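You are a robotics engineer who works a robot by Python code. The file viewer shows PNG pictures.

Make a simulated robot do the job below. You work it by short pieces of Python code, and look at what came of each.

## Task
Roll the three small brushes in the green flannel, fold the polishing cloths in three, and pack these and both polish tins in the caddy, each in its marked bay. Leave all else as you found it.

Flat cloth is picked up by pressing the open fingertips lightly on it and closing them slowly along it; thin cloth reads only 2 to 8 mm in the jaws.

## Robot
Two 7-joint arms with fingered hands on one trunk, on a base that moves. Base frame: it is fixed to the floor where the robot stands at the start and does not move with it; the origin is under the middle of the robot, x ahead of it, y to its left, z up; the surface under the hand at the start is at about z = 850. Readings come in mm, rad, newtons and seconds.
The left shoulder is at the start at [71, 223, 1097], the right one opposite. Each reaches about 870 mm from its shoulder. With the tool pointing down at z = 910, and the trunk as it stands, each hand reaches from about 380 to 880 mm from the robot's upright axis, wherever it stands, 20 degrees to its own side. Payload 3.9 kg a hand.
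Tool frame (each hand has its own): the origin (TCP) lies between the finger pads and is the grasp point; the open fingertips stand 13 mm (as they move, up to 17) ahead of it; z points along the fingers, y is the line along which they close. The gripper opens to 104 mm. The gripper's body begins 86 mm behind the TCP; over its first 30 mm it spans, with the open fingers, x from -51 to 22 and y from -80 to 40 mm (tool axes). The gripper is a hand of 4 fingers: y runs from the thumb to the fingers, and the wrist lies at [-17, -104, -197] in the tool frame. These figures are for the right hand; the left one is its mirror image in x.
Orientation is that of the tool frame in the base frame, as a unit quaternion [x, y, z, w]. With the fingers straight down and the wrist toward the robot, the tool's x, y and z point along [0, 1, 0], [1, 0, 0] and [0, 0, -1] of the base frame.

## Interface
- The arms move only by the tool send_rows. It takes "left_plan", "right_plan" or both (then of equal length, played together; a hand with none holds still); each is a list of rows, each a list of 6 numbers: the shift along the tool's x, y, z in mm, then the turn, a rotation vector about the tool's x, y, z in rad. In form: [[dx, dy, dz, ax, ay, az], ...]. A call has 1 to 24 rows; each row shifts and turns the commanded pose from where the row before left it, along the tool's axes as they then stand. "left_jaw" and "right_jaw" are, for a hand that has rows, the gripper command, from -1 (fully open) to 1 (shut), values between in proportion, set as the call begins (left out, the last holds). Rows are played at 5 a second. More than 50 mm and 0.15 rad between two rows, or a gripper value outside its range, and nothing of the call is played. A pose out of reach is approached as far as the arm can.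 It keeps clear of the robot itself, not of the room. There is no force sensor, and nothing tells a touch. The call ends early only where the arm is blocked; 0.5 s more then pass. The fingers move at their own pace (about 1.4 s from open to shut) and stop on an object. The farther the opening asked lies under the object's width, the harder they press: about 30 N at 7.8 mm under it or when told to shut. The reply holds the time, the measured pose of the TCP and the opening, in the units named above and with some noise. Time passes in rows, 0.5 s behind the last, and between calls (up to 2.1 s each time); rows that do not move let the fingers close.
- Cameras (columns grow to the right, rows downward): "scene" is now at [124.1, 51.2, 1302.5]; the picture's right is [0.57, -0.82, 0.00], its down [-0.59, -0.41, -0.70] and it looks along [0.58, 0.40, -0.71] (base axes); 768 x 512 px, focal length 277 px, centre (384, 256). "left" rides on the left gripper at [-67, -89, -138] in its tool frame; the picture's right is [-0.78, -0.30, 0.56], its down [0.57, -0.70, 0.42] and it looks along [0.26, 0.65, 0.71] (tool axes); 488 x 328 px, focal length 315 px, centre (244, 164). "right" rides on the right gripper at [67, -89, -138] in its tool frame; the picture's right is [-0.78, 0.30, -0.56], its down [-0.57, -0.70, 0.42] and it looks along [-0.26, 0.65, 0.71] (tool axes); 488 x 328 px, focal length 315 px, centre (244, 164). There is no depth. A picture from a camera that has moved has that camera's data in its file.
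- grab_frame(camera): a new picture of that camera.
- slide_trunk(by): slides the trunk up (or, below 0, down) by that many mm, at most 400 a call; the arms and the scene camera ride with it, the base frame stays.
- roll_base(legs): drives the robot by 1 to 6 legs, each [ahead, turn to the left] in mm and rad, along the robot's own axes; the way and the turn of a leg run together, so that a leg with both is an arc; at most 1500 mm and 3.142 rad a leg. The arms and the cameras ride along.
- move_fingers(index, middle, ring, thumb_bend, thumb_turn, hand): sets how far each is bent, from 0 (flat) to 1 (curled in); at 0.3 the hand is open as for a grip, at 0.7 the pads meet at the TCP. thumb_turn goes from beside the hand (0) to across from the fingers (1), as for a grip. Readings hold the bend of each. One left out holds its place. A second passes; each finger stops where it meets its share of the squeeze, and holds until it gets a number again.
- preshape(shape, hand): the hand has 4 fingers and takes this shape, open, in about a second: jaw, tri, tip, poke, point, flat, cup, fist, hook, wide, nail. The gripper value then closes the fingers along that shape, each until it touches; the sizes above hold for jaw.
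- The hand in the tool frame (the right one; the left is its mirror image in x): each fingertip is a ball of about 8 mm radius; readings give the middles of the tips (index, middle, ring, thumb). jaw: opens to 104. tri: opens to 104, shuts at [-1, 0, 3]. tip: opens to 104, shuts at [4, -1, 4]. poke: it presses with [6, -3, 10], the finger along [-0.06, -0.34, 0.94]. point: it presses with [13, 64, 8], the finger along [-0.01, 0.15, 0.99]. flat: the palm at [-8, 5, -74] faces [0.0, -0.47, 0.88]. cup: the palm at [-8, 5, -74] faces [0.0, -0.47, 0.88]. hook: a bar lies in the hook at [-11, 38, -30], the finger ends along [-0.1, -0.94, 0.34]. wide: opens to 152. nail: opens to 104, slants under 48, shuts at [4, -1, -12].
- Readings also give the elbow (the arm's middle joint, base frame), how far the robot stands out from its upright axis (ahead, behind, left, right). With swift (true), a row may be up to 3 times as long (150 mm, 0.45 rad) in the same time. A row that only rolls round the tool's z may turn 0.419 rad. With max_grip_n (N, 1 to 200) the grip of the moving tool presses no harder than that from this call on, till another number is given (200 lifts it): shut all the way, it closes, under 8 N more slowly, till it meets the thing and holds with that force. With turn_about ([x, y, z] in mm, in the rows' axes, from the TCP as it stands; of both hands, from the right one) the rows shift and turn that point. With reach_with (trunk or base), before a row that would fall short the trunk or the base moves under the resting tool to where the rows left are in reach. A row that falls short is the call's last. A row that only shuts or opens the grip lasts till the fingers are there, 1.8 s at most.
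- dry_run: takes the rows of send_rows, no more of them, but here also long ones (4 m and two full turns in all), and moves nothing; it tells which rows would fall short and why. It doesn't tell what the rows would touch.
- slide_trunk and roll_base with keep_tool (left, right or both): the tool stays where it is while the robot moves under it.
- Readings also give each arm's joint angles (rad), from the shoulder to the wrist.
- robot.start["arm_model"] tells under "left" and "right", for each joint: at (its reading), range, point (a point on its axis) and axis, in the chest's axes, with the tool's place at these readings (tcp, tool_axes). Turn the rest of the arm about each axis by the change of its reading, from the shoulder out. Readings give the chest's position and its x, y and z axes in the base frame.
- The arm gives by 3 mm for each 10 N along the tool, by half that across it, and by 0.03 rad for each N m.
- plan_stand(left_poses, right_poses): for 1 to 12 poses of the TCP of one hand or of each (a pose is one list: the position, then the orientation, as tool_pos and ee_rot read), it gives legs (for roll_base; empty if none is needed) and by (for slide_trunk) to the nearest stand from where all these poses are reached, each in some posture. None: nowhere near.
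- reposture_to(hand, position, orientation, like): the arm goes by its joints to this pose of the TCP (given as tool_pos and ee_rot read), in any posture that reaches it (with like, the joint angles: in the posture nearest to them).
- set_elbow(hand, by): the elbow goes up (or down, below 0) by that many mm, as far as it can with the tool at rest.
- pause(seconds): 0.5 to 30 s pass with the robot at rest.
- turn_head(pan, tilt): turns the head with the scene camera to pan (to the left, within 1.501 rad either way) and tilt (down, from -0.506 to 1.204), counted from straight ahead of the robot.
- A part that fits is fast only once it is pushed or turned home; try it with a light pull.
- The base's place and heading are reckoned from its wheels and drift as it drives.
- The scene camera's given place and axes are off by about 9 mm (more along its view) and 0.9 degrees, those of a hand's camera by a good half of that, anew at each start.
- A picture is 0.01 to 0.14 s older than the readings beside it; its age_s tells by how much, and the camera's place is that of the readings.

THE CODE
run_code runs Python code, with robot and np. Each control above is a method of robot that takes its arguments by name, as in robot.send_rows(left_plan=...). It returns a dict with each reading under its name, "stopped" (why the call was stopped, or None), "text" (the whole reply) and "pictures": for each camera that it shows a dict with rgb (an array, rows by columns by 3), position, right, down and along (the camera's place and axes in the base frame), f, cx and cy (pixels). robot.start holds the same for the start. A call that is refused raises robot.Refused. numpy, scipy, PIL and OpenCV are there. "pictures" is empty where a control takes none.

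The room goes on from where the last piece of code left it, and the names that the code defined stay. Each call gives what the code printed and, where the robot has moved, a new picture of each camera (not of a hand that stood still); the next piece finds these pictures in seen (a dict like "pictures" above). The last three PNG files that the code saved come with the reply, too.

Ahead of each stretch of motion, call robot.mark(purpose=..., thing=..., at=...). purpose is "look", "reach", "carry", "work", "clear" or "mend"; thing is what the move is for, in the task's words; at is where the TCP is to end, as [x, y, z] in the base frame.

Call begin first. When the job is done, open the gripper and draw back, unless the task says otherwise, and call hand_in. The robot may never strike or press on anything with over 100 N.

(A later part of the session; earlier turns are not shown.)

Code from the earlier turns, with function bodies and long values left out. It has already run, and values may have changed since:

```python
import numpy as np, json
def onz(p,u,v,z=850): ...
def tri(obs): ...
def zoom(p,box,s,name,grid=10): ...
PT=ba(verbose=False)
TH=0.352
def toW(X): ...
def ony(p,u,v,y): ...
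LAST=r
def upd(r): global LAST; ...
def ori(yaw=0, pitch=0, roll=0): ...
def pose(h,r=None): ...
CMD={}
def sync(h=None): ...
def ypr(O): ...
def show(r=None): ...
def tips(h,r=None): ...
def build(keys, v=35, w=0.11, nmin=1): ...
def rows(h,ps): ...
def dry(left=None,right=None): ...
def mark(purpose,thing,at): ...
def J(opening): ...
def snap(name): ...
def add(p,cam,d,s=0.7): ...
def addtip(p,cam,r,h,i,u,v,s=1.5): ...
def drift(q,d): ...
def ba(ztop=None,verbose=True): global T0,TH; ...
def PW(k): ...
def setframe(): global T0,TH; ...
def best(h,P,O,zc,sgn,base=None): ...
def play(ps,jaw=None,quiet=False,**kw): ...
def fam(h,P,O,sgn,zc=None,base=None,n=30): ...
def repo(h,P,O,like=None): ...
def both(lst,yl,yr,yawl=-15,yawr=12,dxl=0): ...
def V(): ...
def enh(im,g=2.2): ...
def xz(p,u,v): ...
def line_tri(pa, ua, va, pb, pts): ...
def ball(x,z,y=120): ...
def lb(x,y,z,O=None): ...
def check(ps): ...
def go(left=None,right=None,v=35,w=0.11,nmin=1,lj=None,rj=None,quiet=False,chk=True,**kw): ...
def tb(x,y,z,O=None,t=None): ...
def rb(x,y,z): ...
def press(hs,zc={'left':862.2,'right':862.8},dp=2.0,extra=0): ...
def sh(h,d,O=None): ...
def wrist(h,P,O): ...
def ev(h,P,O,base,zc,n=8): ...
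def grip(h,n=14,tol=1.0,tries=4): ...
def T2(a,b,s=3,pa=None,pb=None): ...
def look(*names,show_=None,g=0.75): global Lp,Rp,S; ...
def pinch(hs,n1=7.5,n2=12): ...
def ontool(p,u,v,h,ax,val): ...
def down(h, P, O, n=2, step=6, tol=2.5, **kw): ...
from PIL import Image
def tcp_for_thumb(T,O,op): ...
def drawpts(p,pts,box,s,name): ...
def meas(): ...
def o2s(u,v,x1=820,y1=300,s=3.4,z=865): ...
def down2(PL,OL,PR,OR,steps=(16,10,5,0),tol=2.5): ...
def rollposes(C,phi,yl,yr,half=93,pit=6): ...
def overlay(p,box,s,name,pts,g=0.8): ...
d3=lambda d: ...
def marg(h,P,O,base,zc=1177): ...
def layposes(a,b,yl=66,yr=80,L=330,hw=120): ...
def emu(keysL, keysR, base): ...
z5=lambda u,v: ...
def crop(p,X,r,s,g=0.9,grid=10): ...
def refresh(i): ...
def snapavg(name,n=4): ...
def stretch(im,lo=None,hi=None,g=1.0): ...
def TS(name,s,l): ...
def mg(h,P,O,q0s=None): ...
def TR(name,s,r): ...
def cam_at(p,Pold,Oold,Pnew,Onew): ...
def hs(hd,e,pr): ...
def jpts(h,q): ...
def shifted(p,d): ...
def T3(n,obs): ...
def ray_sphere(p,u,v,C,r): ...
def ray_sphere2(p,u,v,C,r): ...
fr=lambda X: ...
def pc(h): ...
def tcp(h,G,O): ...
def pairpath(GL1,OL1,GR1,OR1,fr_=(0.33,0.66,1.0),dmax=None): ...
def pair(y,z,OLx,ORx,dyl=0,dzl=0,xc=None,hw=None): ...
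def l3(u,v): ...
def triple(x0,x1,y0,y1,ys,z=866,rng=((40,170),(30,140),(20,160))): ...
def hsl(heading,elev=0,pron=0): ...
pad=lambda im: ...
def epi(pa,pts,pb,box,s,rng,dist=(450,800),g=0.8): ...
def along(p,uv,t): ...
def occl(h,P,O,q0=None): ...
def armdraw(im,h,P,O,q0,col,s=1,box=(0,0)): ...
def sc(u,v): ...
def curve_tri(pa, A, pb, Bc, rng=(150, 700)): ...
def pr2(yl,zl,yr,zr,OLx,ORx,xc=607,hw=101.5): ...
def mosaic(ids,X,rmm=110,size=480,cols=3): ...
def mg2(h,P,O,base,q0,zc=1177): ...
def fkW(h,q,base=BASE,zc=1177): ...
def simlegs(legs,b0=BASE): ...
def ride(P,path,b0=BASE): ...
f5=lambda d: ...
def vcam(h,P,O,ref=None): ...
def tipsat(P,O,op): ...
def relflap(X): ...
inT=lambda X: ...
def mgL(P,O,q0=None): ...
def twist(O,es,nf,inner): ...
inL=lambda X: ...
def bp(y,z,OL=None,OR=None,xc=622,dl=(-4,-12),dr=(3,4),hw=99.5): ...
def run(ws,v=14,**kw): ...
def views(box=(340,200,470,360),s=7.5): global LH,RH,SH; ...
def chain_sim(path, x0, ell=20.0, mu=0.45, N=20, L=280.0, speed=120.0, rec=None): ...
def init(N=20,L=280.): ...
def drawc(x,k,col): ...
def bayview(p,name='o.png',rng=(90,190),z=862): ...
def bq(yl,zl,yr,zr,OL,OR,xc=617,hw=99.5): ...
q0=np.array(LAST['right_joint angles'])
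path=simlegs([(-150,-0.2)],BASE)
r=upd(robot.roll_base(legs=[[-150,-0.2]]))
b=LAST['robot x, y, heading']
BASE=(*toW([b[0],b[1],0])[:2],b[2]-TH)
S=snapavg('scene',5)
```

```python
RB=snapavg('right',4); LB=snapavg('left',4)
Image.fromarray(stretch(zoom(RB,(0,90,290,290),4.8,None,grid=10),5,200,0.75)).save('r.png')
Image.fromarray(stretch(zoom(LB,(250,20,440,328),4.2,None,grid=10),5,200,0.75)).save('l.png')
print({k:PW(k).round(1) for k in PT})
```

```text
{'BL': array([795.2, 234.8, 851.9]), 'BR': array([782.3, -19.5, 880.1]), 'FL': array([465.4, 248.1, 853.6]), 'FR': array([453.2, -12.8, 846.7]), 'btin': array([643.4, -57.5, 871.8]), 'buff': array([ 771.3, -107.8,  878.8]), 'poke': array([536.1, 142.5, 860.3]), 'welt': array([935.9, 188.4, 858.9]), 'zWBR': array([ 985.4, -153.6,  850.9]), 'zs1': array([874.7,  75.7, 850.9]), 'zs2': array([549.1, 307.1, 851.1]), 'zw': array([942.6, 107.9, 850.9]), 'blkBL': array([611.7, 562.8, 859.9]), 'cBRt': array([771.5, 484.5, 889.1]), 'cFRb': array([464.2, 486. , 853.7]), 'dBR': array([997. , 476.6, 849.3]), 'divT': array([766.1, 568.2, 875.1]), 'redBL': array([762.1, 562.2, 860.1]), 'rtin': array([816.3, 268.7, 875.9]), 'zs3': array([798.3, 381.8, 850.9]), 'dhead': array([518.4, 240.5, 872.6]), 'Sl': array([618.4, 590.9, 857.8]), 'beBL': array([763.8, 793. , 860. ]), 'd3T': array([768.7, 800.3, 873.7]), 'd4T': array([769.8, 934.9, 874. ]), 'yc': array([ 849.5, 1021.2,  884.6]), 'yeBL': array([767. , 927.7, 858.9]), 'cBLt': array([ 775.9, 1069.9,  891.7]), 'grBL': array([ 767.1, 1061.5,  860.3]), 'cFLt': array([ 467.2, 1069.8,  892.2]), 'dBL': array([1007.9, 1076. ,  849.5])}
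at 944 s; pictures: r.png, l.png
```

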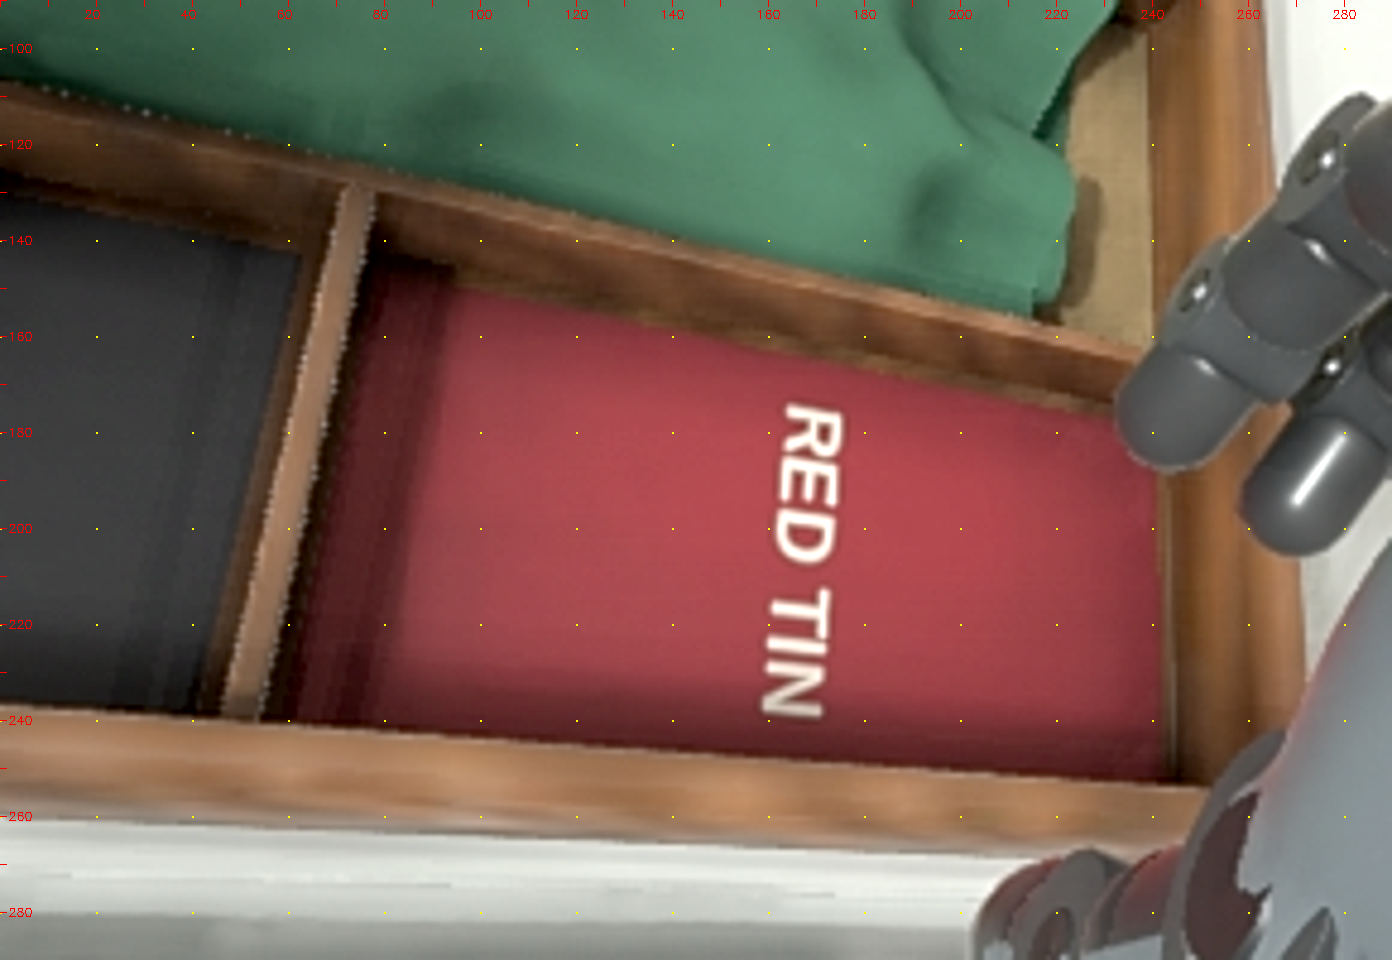

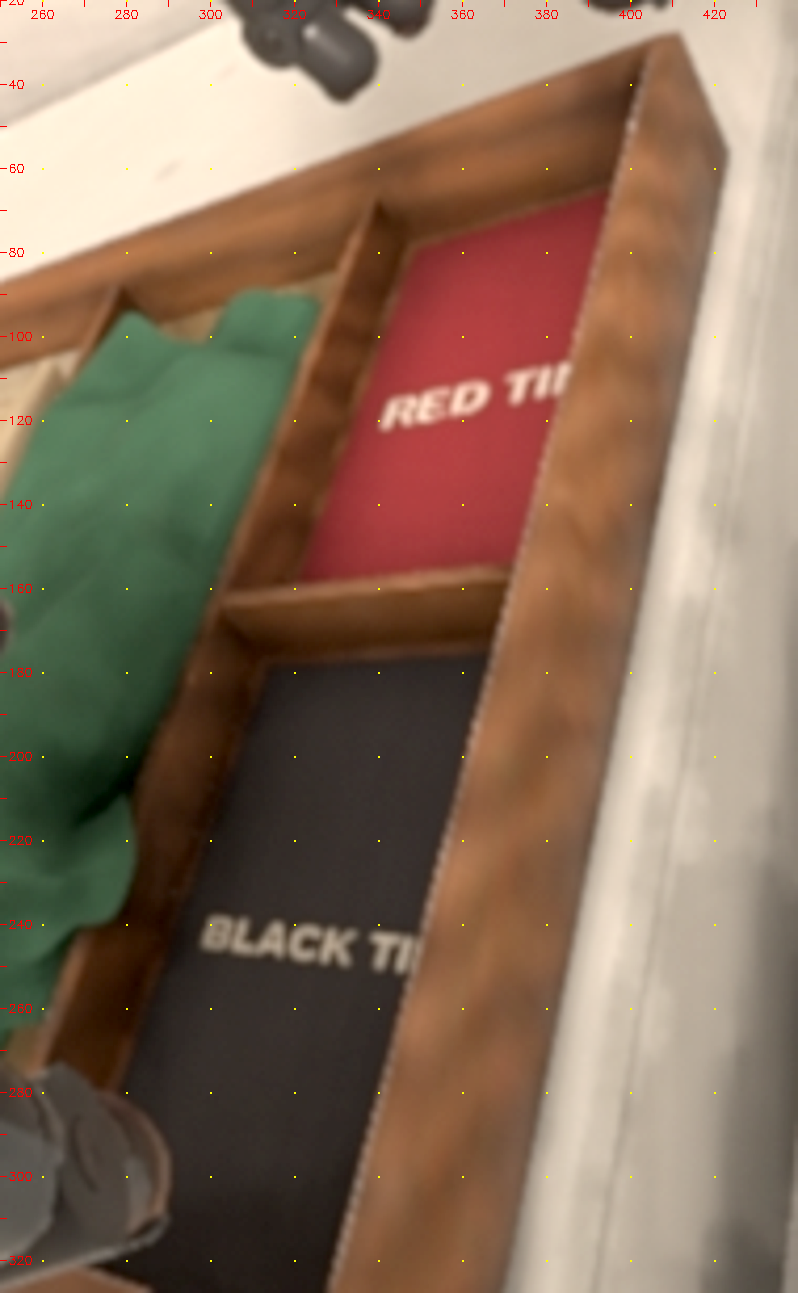

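```python
print('cams',RB['position'].round(),LB['position'].round())
print('blkBL',tri([(RB,62.5,142.5),(LB,313,177.5)]))
print('divT',tri([(RB,74.5,128.5),(LB,303,162)]))
print('R of RED top',tri([(RB,174.5,175.3),(LB,342.5,115.5)]))
print('floor left edge',[onz(RB,u,v,860).round(1) for u,v in [(5,130),(62.5,142.5),(100,149.5),(160,162.5),(230,176.5)]])
print('floor left edge L',[onz(LB,u,v,860).round(1) for u,v in [(348,79),(322,158),(313,177.5),(279,279)]])
for z in (887,889,891):
  print(z,'rim inner R',[onz(RB,u,v,z).round(1) for u,v in [(5,237),(54,240.3),(160,247.5),(246,253.3)]])
  print(z,'rim outer R',[onz(RB,u,v,z).round(1) for u,v in [(5,260.5),(100,263),(200,267.3)]])
  print(z,'rim inner L',[onz(LB,u,v,z).round(1) for u,v in [(403.5,33),(371.5,158),(350,240),(329,320)]])
print('back floor',[onz(RB,u,v,860).round(1) for u,v in [(242,200),(243.5,250)]])
print('div top',[onz(RB,u,v,876).round(1) for u,v in [(78,131),(54.5,239),(70.5,131),(46.5,238)]])
print('long div top',[onz(RB,u,v,876).round(1) for u,v in [(100,131.5),(100,135),(200,155),(200,158)]])
print('lip',[onz(LB,u,v,878).round(1) for u,v in [(280,209),(282.5,222),(280,235),(275,240),(268,241)]])
print('rtin scene',onz(S,473,262,875.5).round(1))
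```

```text
cams [ 613.  448. 1095.] [ 448.  379. 1070.]
blkBL (array([613.16864137, 558.79185996, 860.2259001 ]), [array([-0. , -0.1]), array([ 0., -0.])])
divT (array([618.46483968, 561.43542223, 879.13622686]), [array([0.1, 0.5]), array([-0.4,  0.1])])
R of RED top (array([697.31269118, 548.88671335, 859.50555272]), [array([0. , 0.1]), array([-0.1,  0. ])])
floor left edge [array([579.5, 559.9, 860. ]), array([613.2, 558.9, 860. ]), array([638., 559., 860.]), array([684.2, 557.8, 860. ]), array([750.6, 557.2, 860. ])]
floor left edge L [array([761.7, 557.9, 860. ]), array([637.9, 556.3, 860. ]), array([613.3, 559. , 860. ]), array([508.3, 557.7, 860. ])]
887 rim inner R [array([596.8, 485.8, 887. ]), array([619.3, 485.5, 887. ]), array([680.2, 484.7, 887. ]), array([747.2, 483.8, 887. ])]
887 rim outer R [array([599.4, 474. , 887. ]), array([644.9, 473.9, 887. ]), array([709.1, 472.8, 887. ])]
887 rim inner L [array([771.2, 485.7, 887. ]), array([606.9, 486.9, 887. ]), array([536. , 487.8, 887. ]), array([483.1, 488.4, 887. ])]
889 rim inner R [array([597. , 485.5, 889. ]), array([619.3, 485.2, 889. ]), array([679.5, 484.3, 889. ]), array([745.9, 483.4, 889. ])]
889 rim outer R [array([599.5, 473.7, 889. ]), array([644.6, 473.7, 889. ]), array([708.1, 472.6, 889. ])]
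889 rim inner L [array([767.6, 484.6, 889. ]), array([605.1, 485.7, 889. ]), array([535. , 486.6, 889. ]), array([482.7, 487.2, 889. ])]
891 rim inner R [array([597.1, 485.1, 891. ]), array([619.2, 484.8, 891. ]), array([678.9, 484. , 891. ]), array([744.6, 483.1, 891. ])]
891 rim outer R [array([599.7, 473.5, 891. ]), array([644.3, 473.4, 891. ]), array([707.2, 472.3, 891. ])]
891 rim inner L [array([764.1, 483.4, 891. ]), array([603.4, 484.5, 891. ]), array([534.1, 485.4, 891. ]), array([482.3, 486. , 891. ])]
back floor [array([762.7, 536. , 860. ]), array([762.2, 491. , 860. ])]
div top [array([620.8, 562.1, 876. ]), array([619.8, 488.3, 876. ]), array([616.4, 560.9, 876. ]), array([615.6, 488.6, 876. ])]
long div top [array([634.4, 565.5, 876. ]), array([634.8, 562.7, 876. ]), array([712.6, 564.1, 876. ]), array([712.7, 561.3, 876. ])]
lip [array([565.4, 568.2, 878. ]), array([552.2, 559.7, 878. ]), array([539.6, 557.1, 878. ]), array([534.6, 560.5, 878. ]), array([533. , 567.8, 878. ])]
rtin scene [822.3 265.  875.5]
at 944 s; pictures: none, as the robot has not moved
```

```python
qL=np.array(LAST['left_joint angles'])
for P,O in [((250,700,960),ori(40,30)),((260,760,960),ori(50,30)),((300,720,970),ori(40,35)),((300,700,980),ori(38,20))]:
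    print(P,[(float(m),q,e) for m,q,e in mg2('left',P,O,BASE,qL)])
print(S['position'].round())
dry(left=[((430,590,975),ori(42,22)),((270,750,965),ori(50,30))],right=[((760,380,975),ori(32,0)),((812,268,935),ori(0,0))])
```

```text
(250, 700, 960) [(0.31, [1.0, 1.3, -1.4, 2.2, -0.1, -1.0, 1.8], [-232.0, 666.0, 1168.0])]
(260, 760, 960) [(0.46, [1.0, 1.3, -1.4, 2.1, -0.0, -1.0, 1.8], [-209.0, 671.0, 1162.0])]
(300, 720, 970) [(0.48, [1.0, 1.2, -1.4, 2.0, -0.2, -0.9, 1.8], [-193.0, 673.0, 1153.0])]
(300, 700, 980) [(0.41, [1.1, 1.2, -1.3, 2.1, 0.3, -1.0, 1.5], [-182.0, 675.0, 1170.0])]
[  62.  252. 1400.]
every row is in reach
at 944 s; pictures: scene
```

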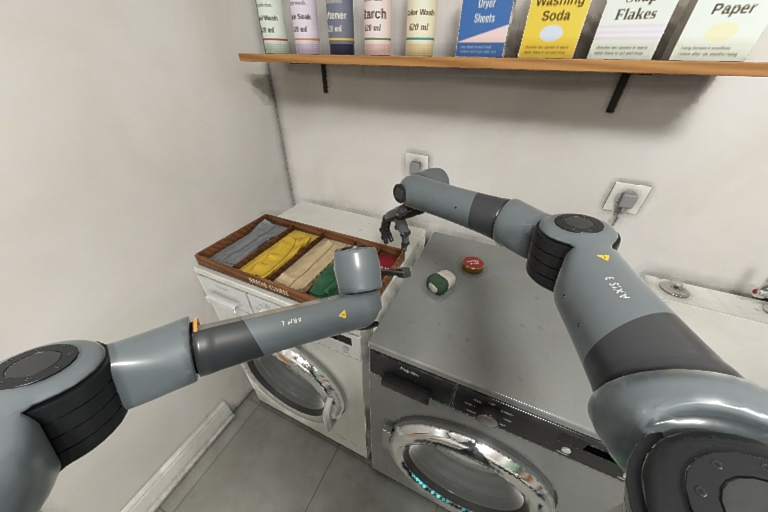

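```python
mark('reach','red polish tin',(820,265,868))
go(left=[((420,600,978),ori(41,22)),((280,740,968),ori(46,30))],right=[((765,365,972),ori(30,0)),((819,265,925),ori(0,0))],v=42,w=0.13,rj=J(92))
S=snapavg('scene',5); Rp=snapavg('right',4)
Image.fromarray(enh(zoom(Rp,(60,100,360,328),4,None),0.8)).save('r.png')
Image.fromarray(stretch(zoom(S,(190,200,430,320),6,None),20,215,0.9)).save('s.png')
print(tips('right').round(1))
```

```text
left [278.7 738.5 968. ] ypr [46.1 30.  -0.4] err [-1.3 -1.5  0. ] open 67.1 tri bend [0.44, 0.44, 0.95, 0.45, 0.99] 
    q [ 1.03  1.22 -1.4   2.06 -0.01 -1.03  1.76] elb [-199.  677. 1155.]
right [817.7 263.4 925.5] ypr [ 0.1 -0.   0. ] err [-1.3 -1.6  0.5] open 94.8 tri bend [0.34, 0.35, 0.95, 0.32, 0.98] 
    q [ 1.16  1.32 -1.44  1.22  1.12 -0.92  1.22] elb [ 446.   32. 1193.]
t 947.6 base [-57. 170.] 0.793 chest z 1177.0
[[872.  275.7 922.1]
 [871.9 252.3 921.8]
 [811.  233.6 979.4]
 [762.3 263.1 922.9]]
at 948 s; pictures: scene, right, left, r.png, s.png
```

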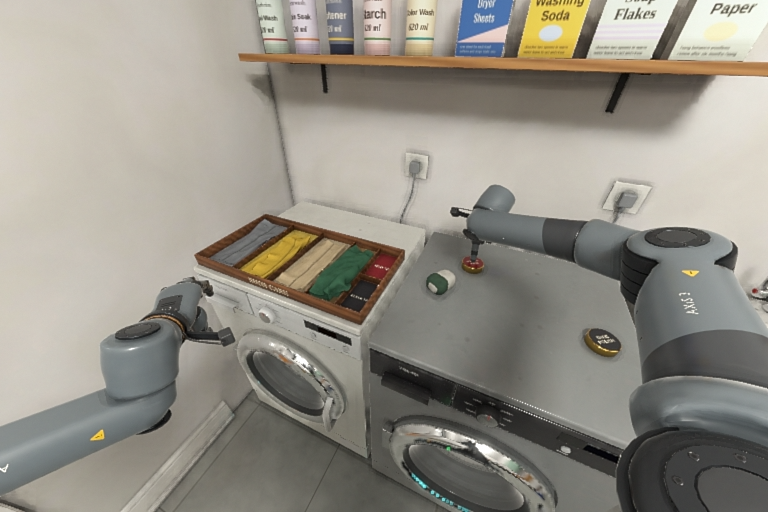

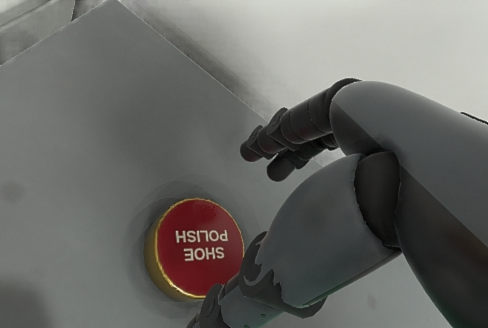

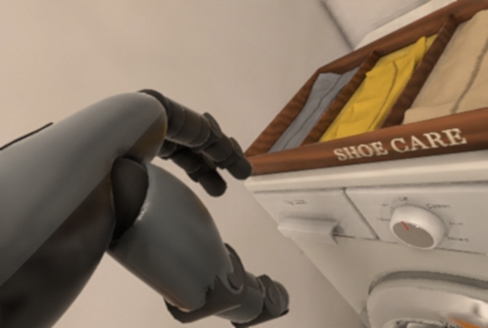

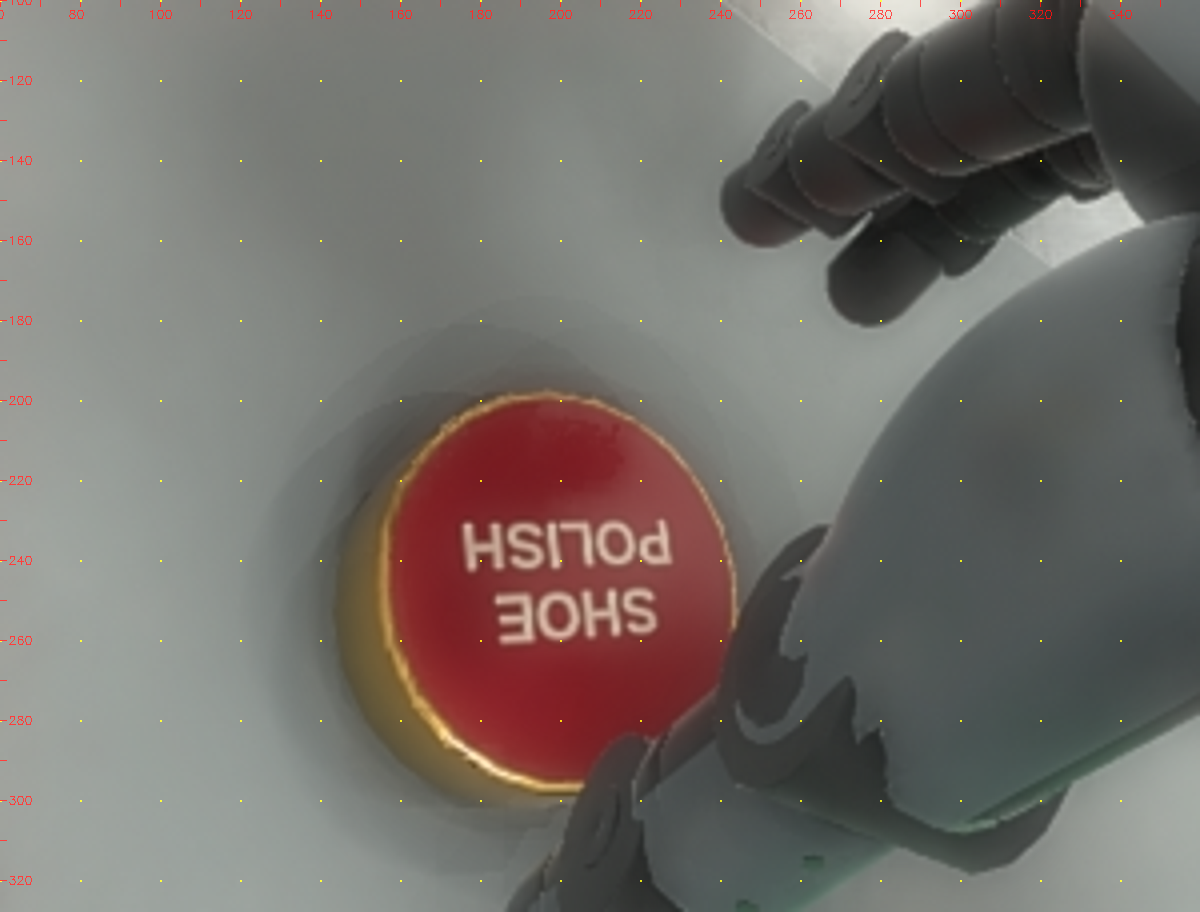

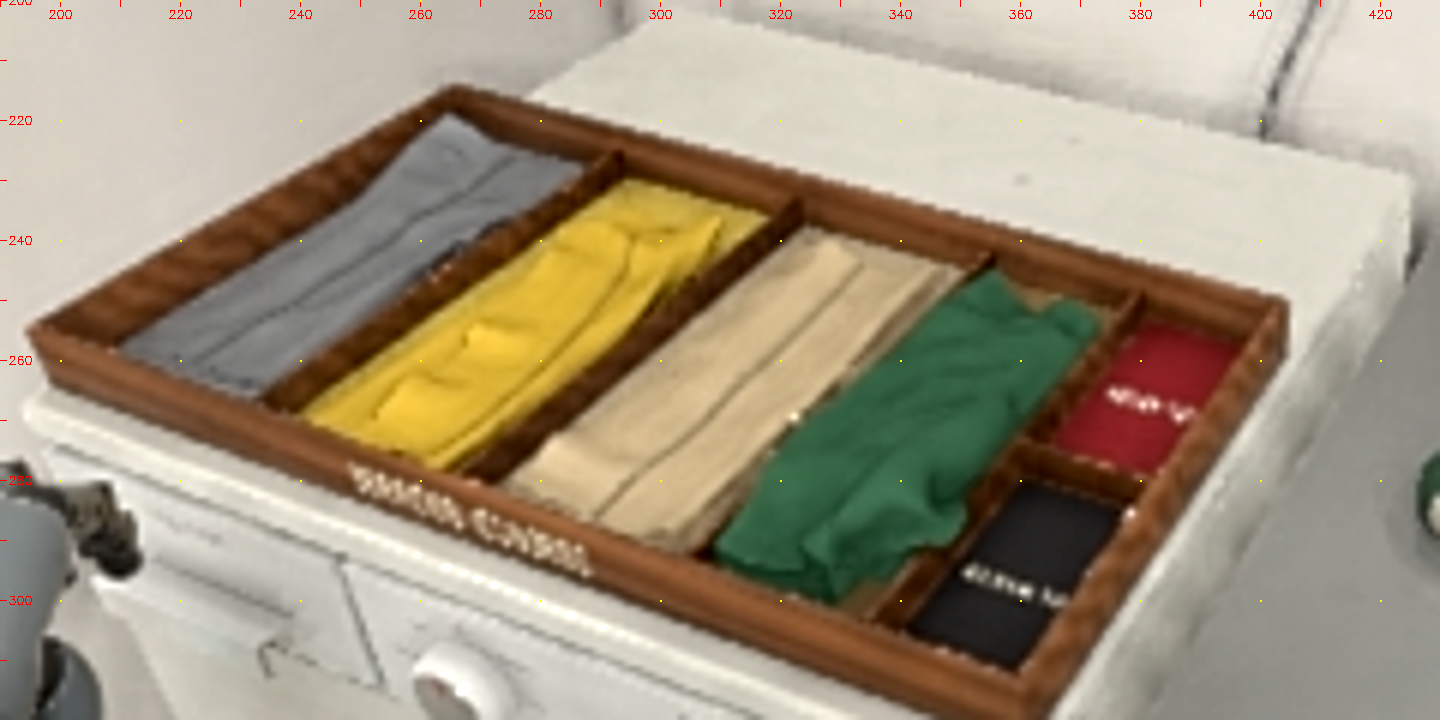

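```python
def circ(p,uv,z):
    X=np.array([onz(p,u,v,z)[:2] for u,v in uv]); A=np.c_[2*X,np.ones(len(X))]; s=np.linalg.lstsq(A,(X**2).sum(1),rcond=None)[0]
    r=np.sqrt(s[2]+s[0]**2+s[1]**2); return s[:2].round(1),round(r,1),np.round(np.linalg.norm(X-s[:2],axis=1)-r,1)
top=[(196,197.7),(215,202.5),(230,214),(241,235),(244.5,252),(200,298),(185,294),(170,284),(158,263),(154.8,243),(160,220),(172,205.5)]
for z in (869,872,875): print(z,circ(Rp,top,z))
bot=[(147,231),(143.7,250),(147,268),(156,285),(168,297),(182,304)]
for z in (850,853): print(z,circ(Rp,bot,z))
print(tri([(Rp,200,245.5),(S,473,262.3)]))
print('btin',onz(S,603.5,338.5,872))
Image.fromarray(stretch(zoom(S,(575,315,635,365),16,None,grid=5),10,215,0.9)).save('s.png')
```

```text
869 (array([824.4, 263.9]), np.float64(34.1), array([ 0. , -0. ,  0.1, -0.5,  0.3, -0. , -0.1,  0.3, -0.2, -0.2,  0.1,
        0.2]))
872 (array([823., 265.]), np.float64(33.6), array([ 0. , -0. ,  0.1, -0.5,  0.3, -0. , -0.1,  0.3, -0.2, -0.2,  0.1,
        0.2]))
875 (array([821.6, 266. ]), np.float64(33.0), array([ 0. , -0. ,  0.1, -0.5,  0.3, -0. , -0.1,  0.3, -0.2, -0.2,  0.1,
        0.2]))
850 (array([828. , 260.8]), np.float64(38.9), array([-0.1,  0.2, -0. , -0.1, -0. ,  0. ]))
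853 (array([826.6, 261.8]), np.float64(38.4), array([-0.1,  0.2, -0. , -0.1, -0. ,  0. ]))
(array([821.6314363 , 265.37818682, 873.18381117]), [array([2.5, 0.1]), array([-0.5,  0.2])])
btin [648.75401487 -63.24826013 872.        ]
at 948 s; pictures: s.png
```

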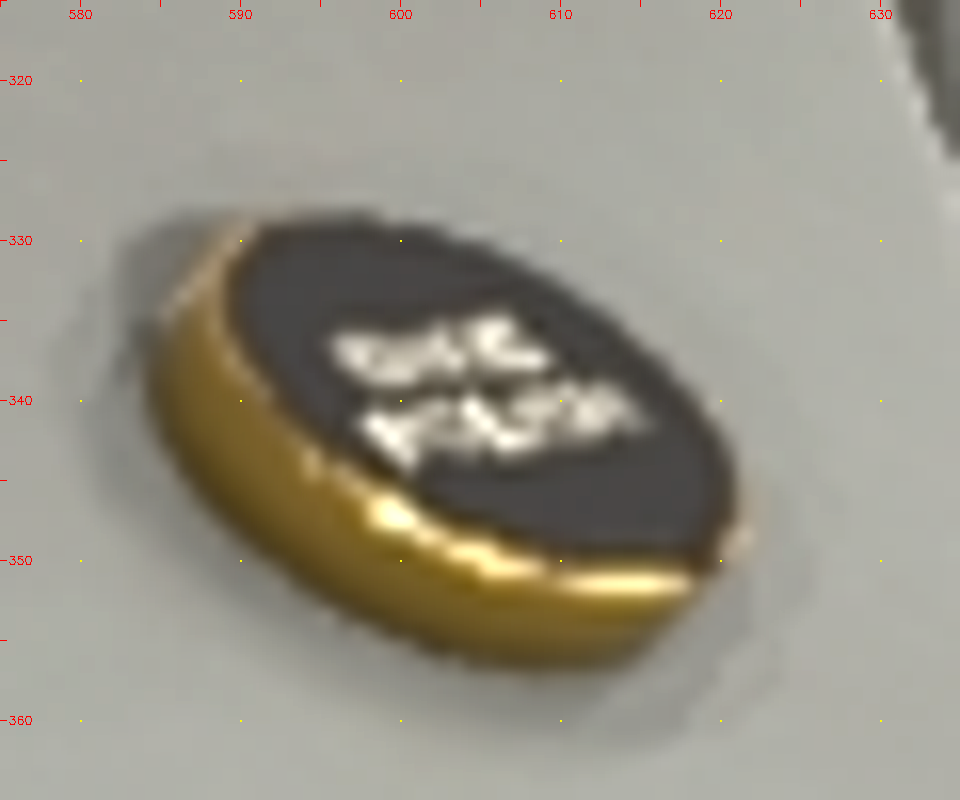

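```python
for z in (851,854,857,860,863):
    print(z,[round(float(np.linalg.norm(onz(Rp,u,v,z)[:2]-[822.8,265])),1) for u,v in bot])
Image.fromarray(stretch(zoom(Rp,(130,185,260,315),9,None,grid=5),10,170,0.8)).save('r.png')
tb_=[(590,328.8),(598,328.3),(608,331.5),(617,338),(622,346),(619.5,351),(610,352),(600,348),(592,341),(588,334)]
print(circ(S,tb_,872))
```

```text
851 [34.2, 33.2, 32.6, 32.8, 33.8, 35.1]
854 [34.8, 34.2, 33.7, 33.9, 34.6, 35.5]
857 [35.4, 35.2, 34.9, 34.9, 35.4, 36.0]
860 [36.0, 36.2, 36.0, 36.0, 36.3, 36.6]
863 [36.7, 37.1, 37.1, 37.1, 37.2, 37.2]
(array([645.9, -64.8]), np.float64(33.8), array([ 1.1,  0.1,  0.1, -0.6, -0.1, -0.2,  0.9,  0.5, -1.5, -0.5]))
at 948 s; pictures: r.png
```

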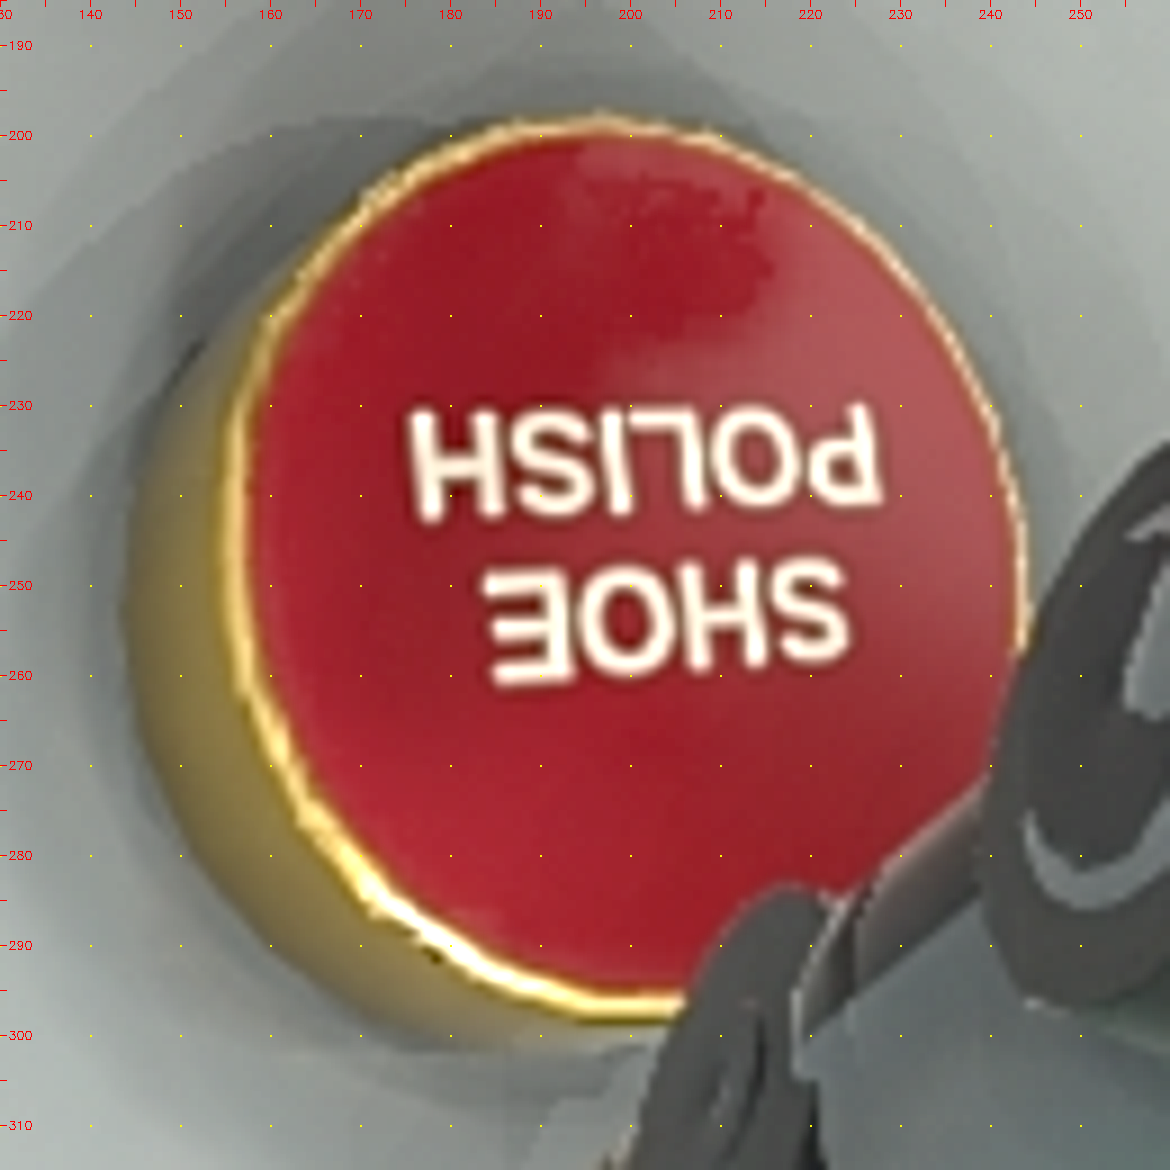

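```python
mark('reach','red polish tin',(823.5,265,867))
go(right=[((824.3,266.3,890),ori(0)),((824.5,266.5,867),ori(0))],v=[18,10])
grip('right',n=14)
show(); print(tips('right').round(1))
Rp=snapavg('right',3); Image.fromarray(stretch(zoom(Rp,(130,100,360,328),4.5,None),10,170,0.8)).save('r.png')
```

```text
left [278.7 738.5 968. ] ypr [46.1 30.  -0.4] err [-1.3 -1.5  0. ] open 67.1 tri bend [0.44, 0.44, 0.95, 0.45, 0.99] 
    q [ 1.03  1.22 -1.4   2.06 -0.01 -1.03  1.76] elb [-199.  677. 1155.]
right [823.  265.1 867.1] ypr [ 0.1 -0.   0. ] err [-1.5 -1.4  0.1] open 94.8 tri bend [0.34, 0.35, 0.95, 0.32, 0.98] 
    q [ 1.1   1.22 -1.49  1.1   1.09 -0.81  1.26] elb [ 448.   50. 1166.]
t 949.3 base [-57. 170.] 0.793 chest z 1177.2
open 61.4 [0.58, 0.58, 0.95, 0.35, 0.98] 952.0
open 61.0 [0.58, 0.58, 1.0, 0.35, 0.98] 953.2
left [278.5 738.3 968.2] ypr [46.1 30.  -0.4] err [-1.5 -1.7  0.2] open 67.1 tri bend [0.44, 0.44, 0.95, 0.45, 0.99] 
    q [ 1.03  1.22 -1.4   2.06 -0.01 -1.03  1.76] elb [-199.  677. 1155.]
right [823.1 265.2 867.3] ypr [ 0.1 -0.   0. ] err [-1.4 -1.3  0.3] open 61.0 tri bend [0.58, 0.58, 1.0, 0.35, 0.98] 
    q [ 1.1   1.22 -1.49  1.1   1.09 -0.81  1.25] elb [ 447.   51. 1166.]
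t 953.2 base [-57. 170.] 0.793 chest z 1177.2
[[847.1 273.7 863.2]
 [846.9 254.5 863.7]
 [817.5 235.6 930.2]
 [769.1 265.6 864.5]]
at 953 s; pictures: scene, right, r.png
```

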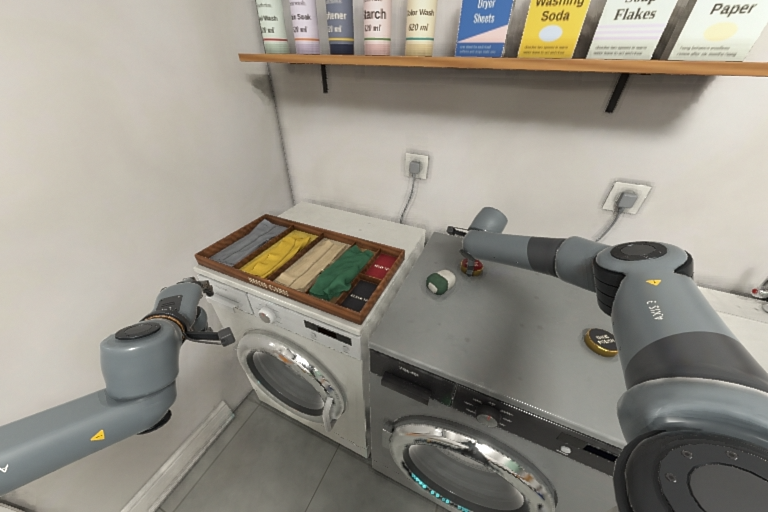

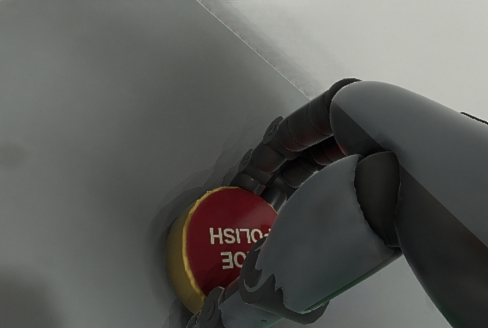

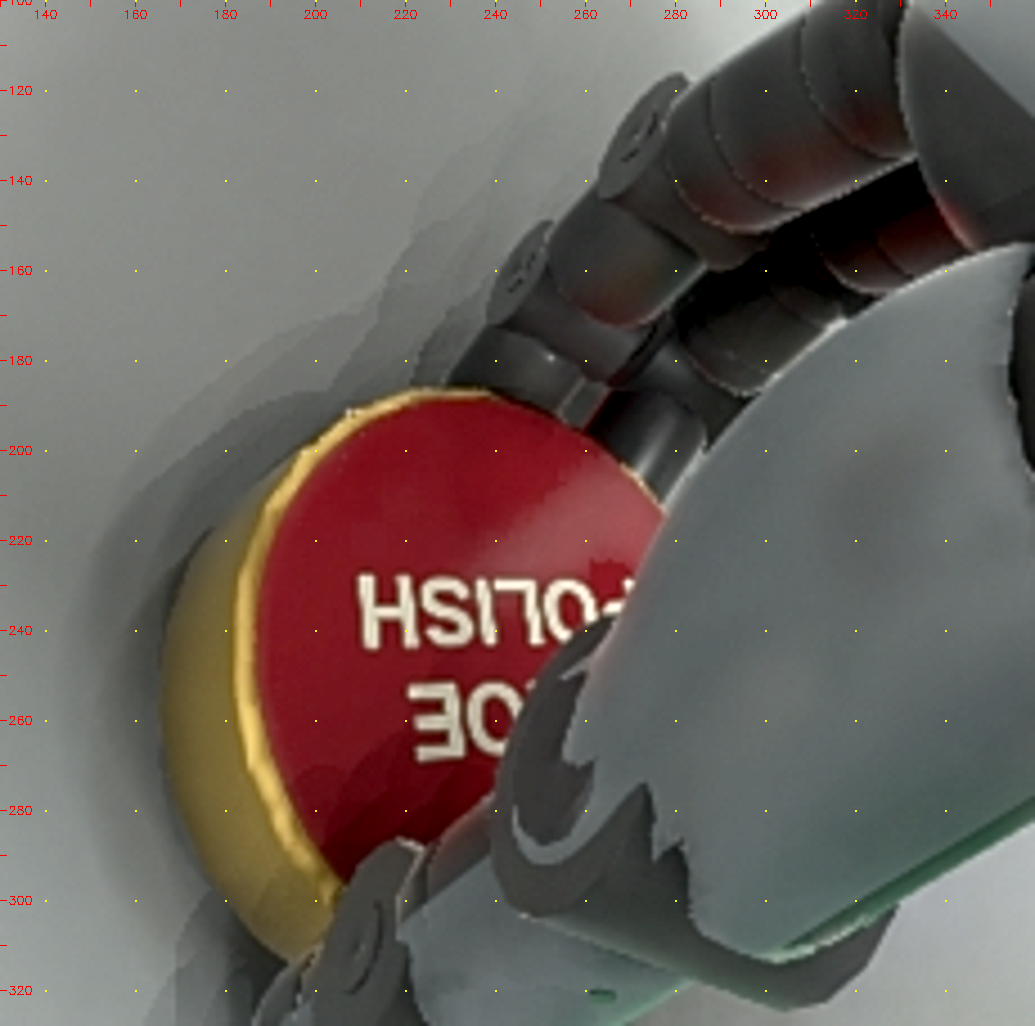

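```python
top2=[(228,186),(208,192),(195,203),(186,220),(182,242),(184,265),(191,285),(200,297),(245,189),(260,195),(275,208)]
print(circ(Rp,top2,872))
RT0=Rp; Pg=pose('right')[0]
mark('carry','red polish tin',(706,522,877))
go(right=[((824,268,900),ori(0)),((800,330,948),ori(0)),((725,490,948),ori(0)),((707,523,915),ori(0))],v=[20,35,38,22])
Rp=snapavg('right',4); S=snapavg('scene',4)
Image.fromarray(stretch(zoom(Rp,(60,80,360,328),4.3,None),10,190,0.8)).save('r.png')
Image.fromarray(stretch(zoom(S,(330,210,430,320),9,None),20,215,0.9)).save('s.png')
print(tips('right').round(1))
```

```text
(array([810.7, 263.7]), np.float64(34.4), array([-0. ,  0.1,  0.2,  0. , -0. ,  0.1,  0.2, -0.4, -0.6,  0.1,  0.3]))
left [278.6 739.  968.3] ypr [46.1 30.  -0.4] err [-1.4 -1.   0.3] open 67.1 tri bend [0.44, 0.44, 0.95, 0.45, 0.99] 
    q [ 1.03  1.22 -1.4   2.06 -0.02 -1.03  1.76] elb [-200.  675. 1158.]
right [705.3 522.8 917. ] ypr [ 0.1 -0.   0. ] err [-1.7 -0.2  2. ] open 61.1 tri bend [0.58, 0.58, 1.0, 0.35, 0.98] 
    q [ 1.36  0.71 -1.52  0.91  1.03 -1.15  1.48] elb [ 418.  210. 1167.]
t 956.1 base [-57. 170.] 0.793 chest z 1178.3
[[729.3 531.3 912.9]
 [729.1 512.1 913.4]
 [701.4 492.6 980.4]
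 [651.3 523.1 914.2]]
at 956 s; pictures: scene, right, r.png, s.png
```

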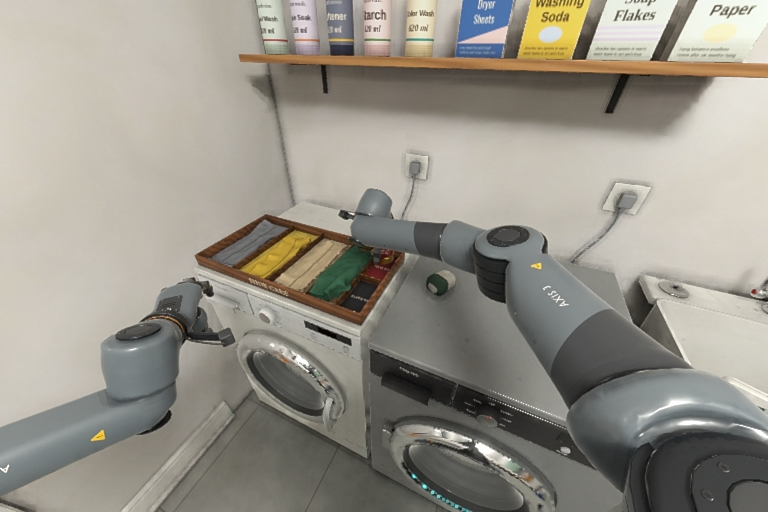

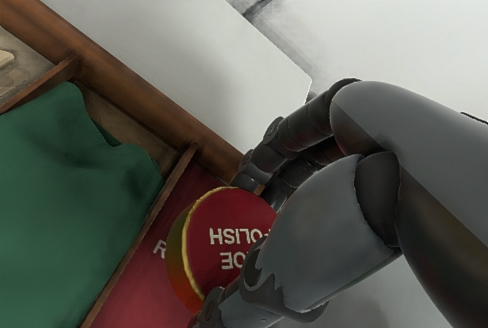

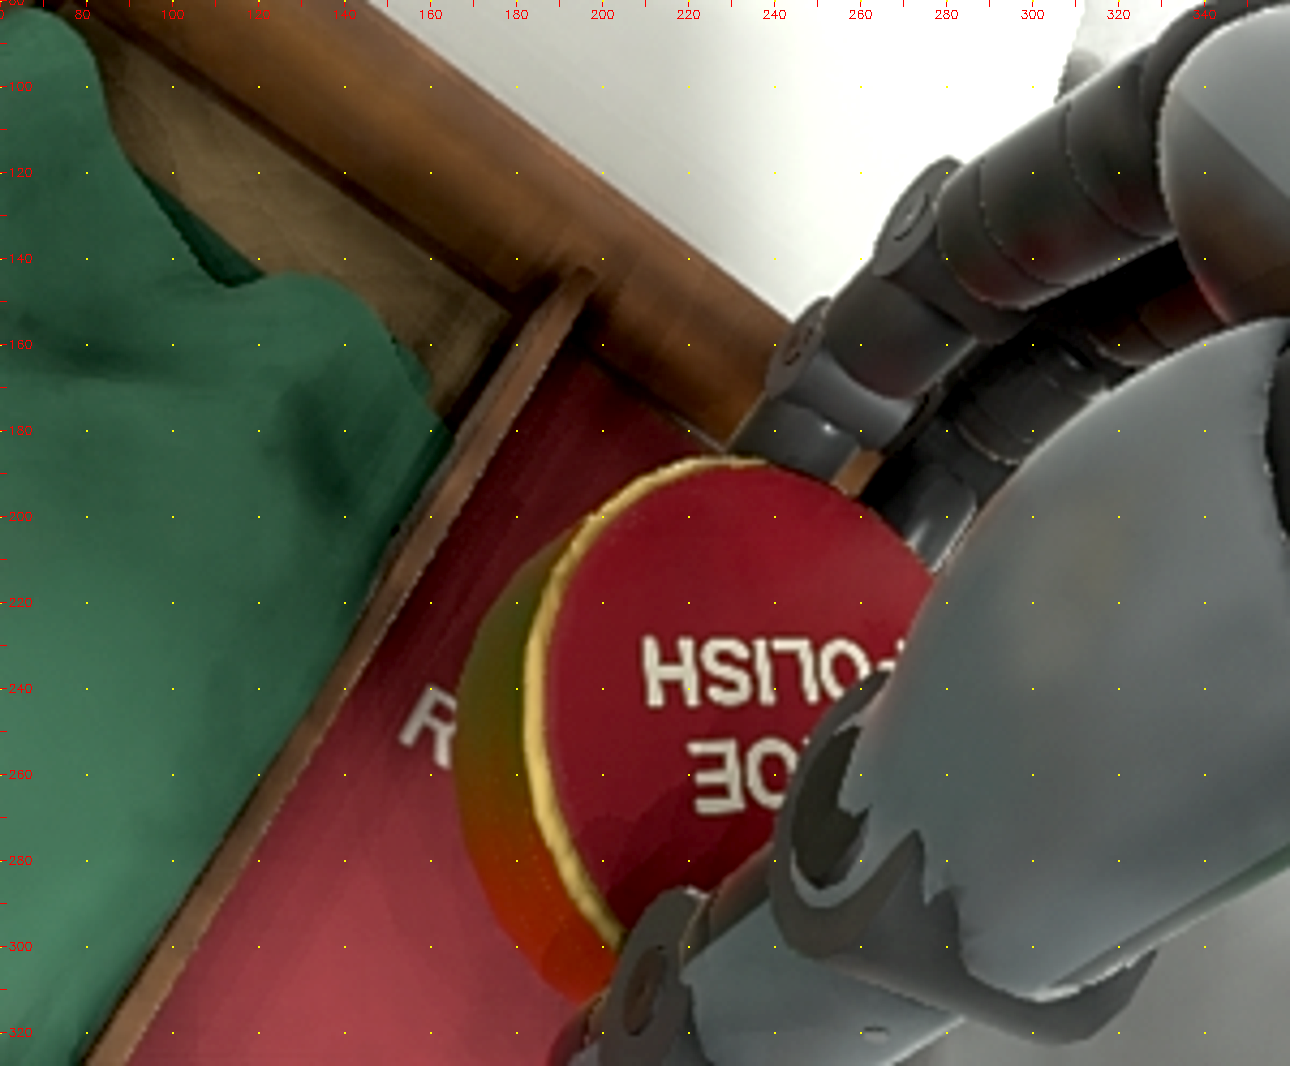

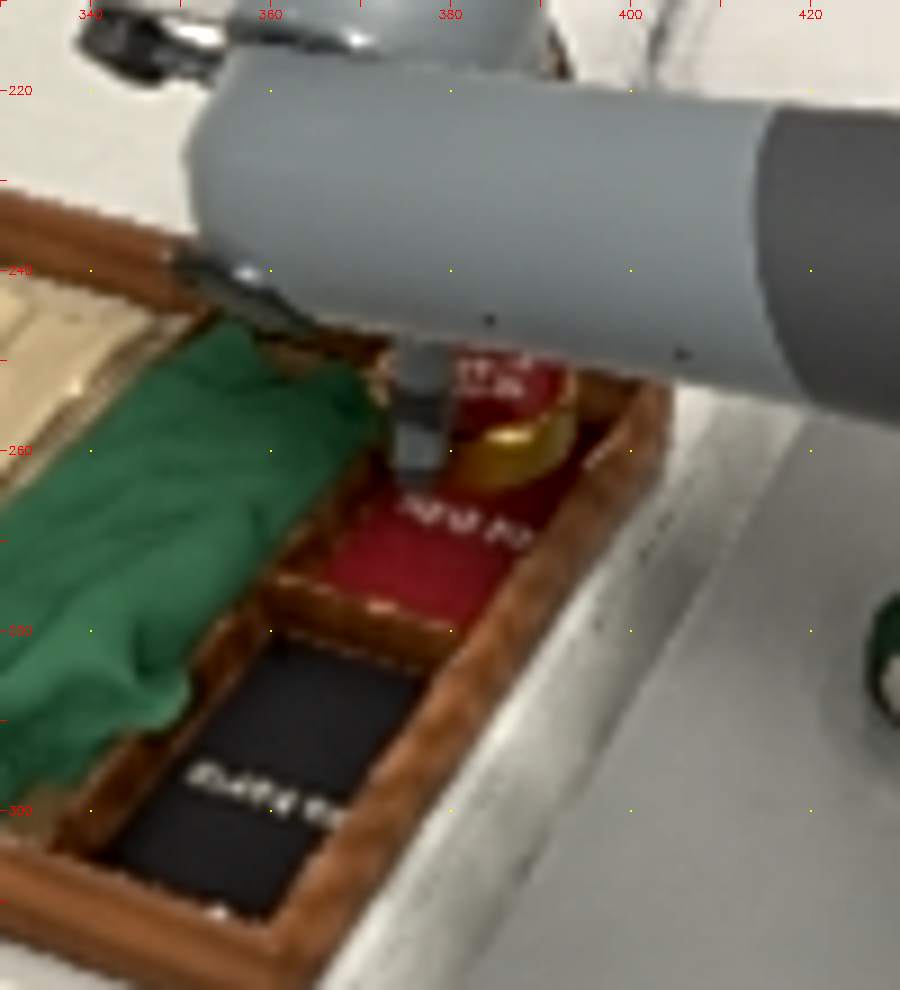

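```python
P=pose('right')[0]; zt=872+P[2]-Pg[2]
print('tin',circ(Rp,top2,zt))
for z in (876,879): print(z,[onz(Rp,u,v,z).round(1) for u,v in [(198.5,143.5),(170,194),(142,240),(115,287),(90,327)]])
print(tri([(Rp,153.5,250.5),(RB,164,174),(LB,340.5,122.5)]))
print(tri([(Rp,159.5,239),(RB,174.5,175.3),(LB,342.5,115.5)]))
print('back wall floor',[onz(Rp,u,v,860).round(1) for u,v in [(210,172.5),(227,185),(178,153)]])
```

```text
tin (array([692.9, 522.7]), np.float64(34.1), array([-0. ,  0.1,  0.2,  0. , -0. ,  0.1,  0.2, -0.4, -0.6,  0.1,  0.3]))
876 [array([769.9, 562.5, 876. ]), array([722. , 562.1, 876. ]), array([687.6, 562.8, 876. ]), array([659.9, 562.6, 876. ]), array([640. , 563.4, 876. ])]
879 [array([767.4, 562.9, 879. ]), array([720.3, 562.5, 879. ]), array([686.5, 563.2, 879. ]), array([659.3, 563.1, 879. ]), array([639.7, 563.8, 879. ])]
(array([690.79815629, 550.43316265, 856.39807421]), [array([-2.1,  2.7]), array([ 1.8, -0.4]), array([ 0.5, -0.5])])
(array([699.46613607, 550.29913149, 857.50252096]), [array([-0.8,  1.9]), array([ 1.7, -0.2]), array([0.1, 0.1])])
back wall floor [array([766.1, 540.8, 860. ]), array([765.5, 523.8, 860. ]), array([764. , 569.7, 860. ])]
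at 956 s; pictures: none, as the robot has not moved
```

```python
go(right=[((708,524.7,905),ori(0)),((708,524.8,884),ori(0))],v=[9,9])
Rp=snapavg('right',2)
e=pose('right')[0]-CMD['right'][0]
if e[2]<3:
    go(right=[((708,524.8,875.5),ori(0))],v=4.5)
Rp=snapavg('right',4); S=snapavg('scene',4)
Image.fromarray(stretch(zoom(Rp,(60,80,360,328),4.3,None),10,190,0.8)).save('r.png')
Image.fromarray(stretch(zoom(S,(330,210,430,320),9,None),20,215,0.9)).save('s.png')
print(tips('right').round(1))
```

```text
left [278.7 739.  968.4] ypr [46.1 30.  -0.4] err [-1.3 -1.   0.4] open 67.1 tri bend [0.44, 0.44, 0.95, 0.45, 0.99] 
    q [ 1.03  1.22 -1.4   2.06 -0.02 -1.03  1.76] elb [-200.  675. 1158.]
right [706.9 524.1 884.3] ypr [ 0.1 -0.   0. ] err [-1.1 -0.7  0.3] open 61.2 tri bend [0.58, 0.58, 1.0, 0.35, 0.98] 
    q [ 1.32  0.65 -1.52  0.83  1.02 -1.1   1.49] elb [ 412.  220. 1148.]
t 957.7 base [-57. 170.] 0.793 chest z 1178.2
left [278.6 738.  968.1] ypr [46.1 30.  -0.4] err [-1.4 -2.   0.1] open 67.1 tri bend [0.44, 0.44, 0.95, 0.45, 0.99] 
    q [ 1.03  1.22 -1.4   2.06 -0.02 -1.03  1.76] elb [-200.  675. 1158.]
right [706.8 524.1 874.6] ypr [ 0.1 -0.   0. ] err [-1.2 -0.7 -0.9] open 61.2 tri bend [0.58, 0.58, 1.0, 0.35, 0.98] 
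    q [ 1.31  0.63 -1.52  0.8   1.01 -1.09  1.48] elb [ 409.  221. 1144.]
t 958.6 base [-57. 170.] 0.793 chest z 1178.2
[[730.8 532.6 870.5]
 [730.6 513.4 871. ]
 [702.8 493.8 938. ]
 [653.9 524.7 871.9]]
at 959 s; pictures: scene, right, r.png, s.png
```

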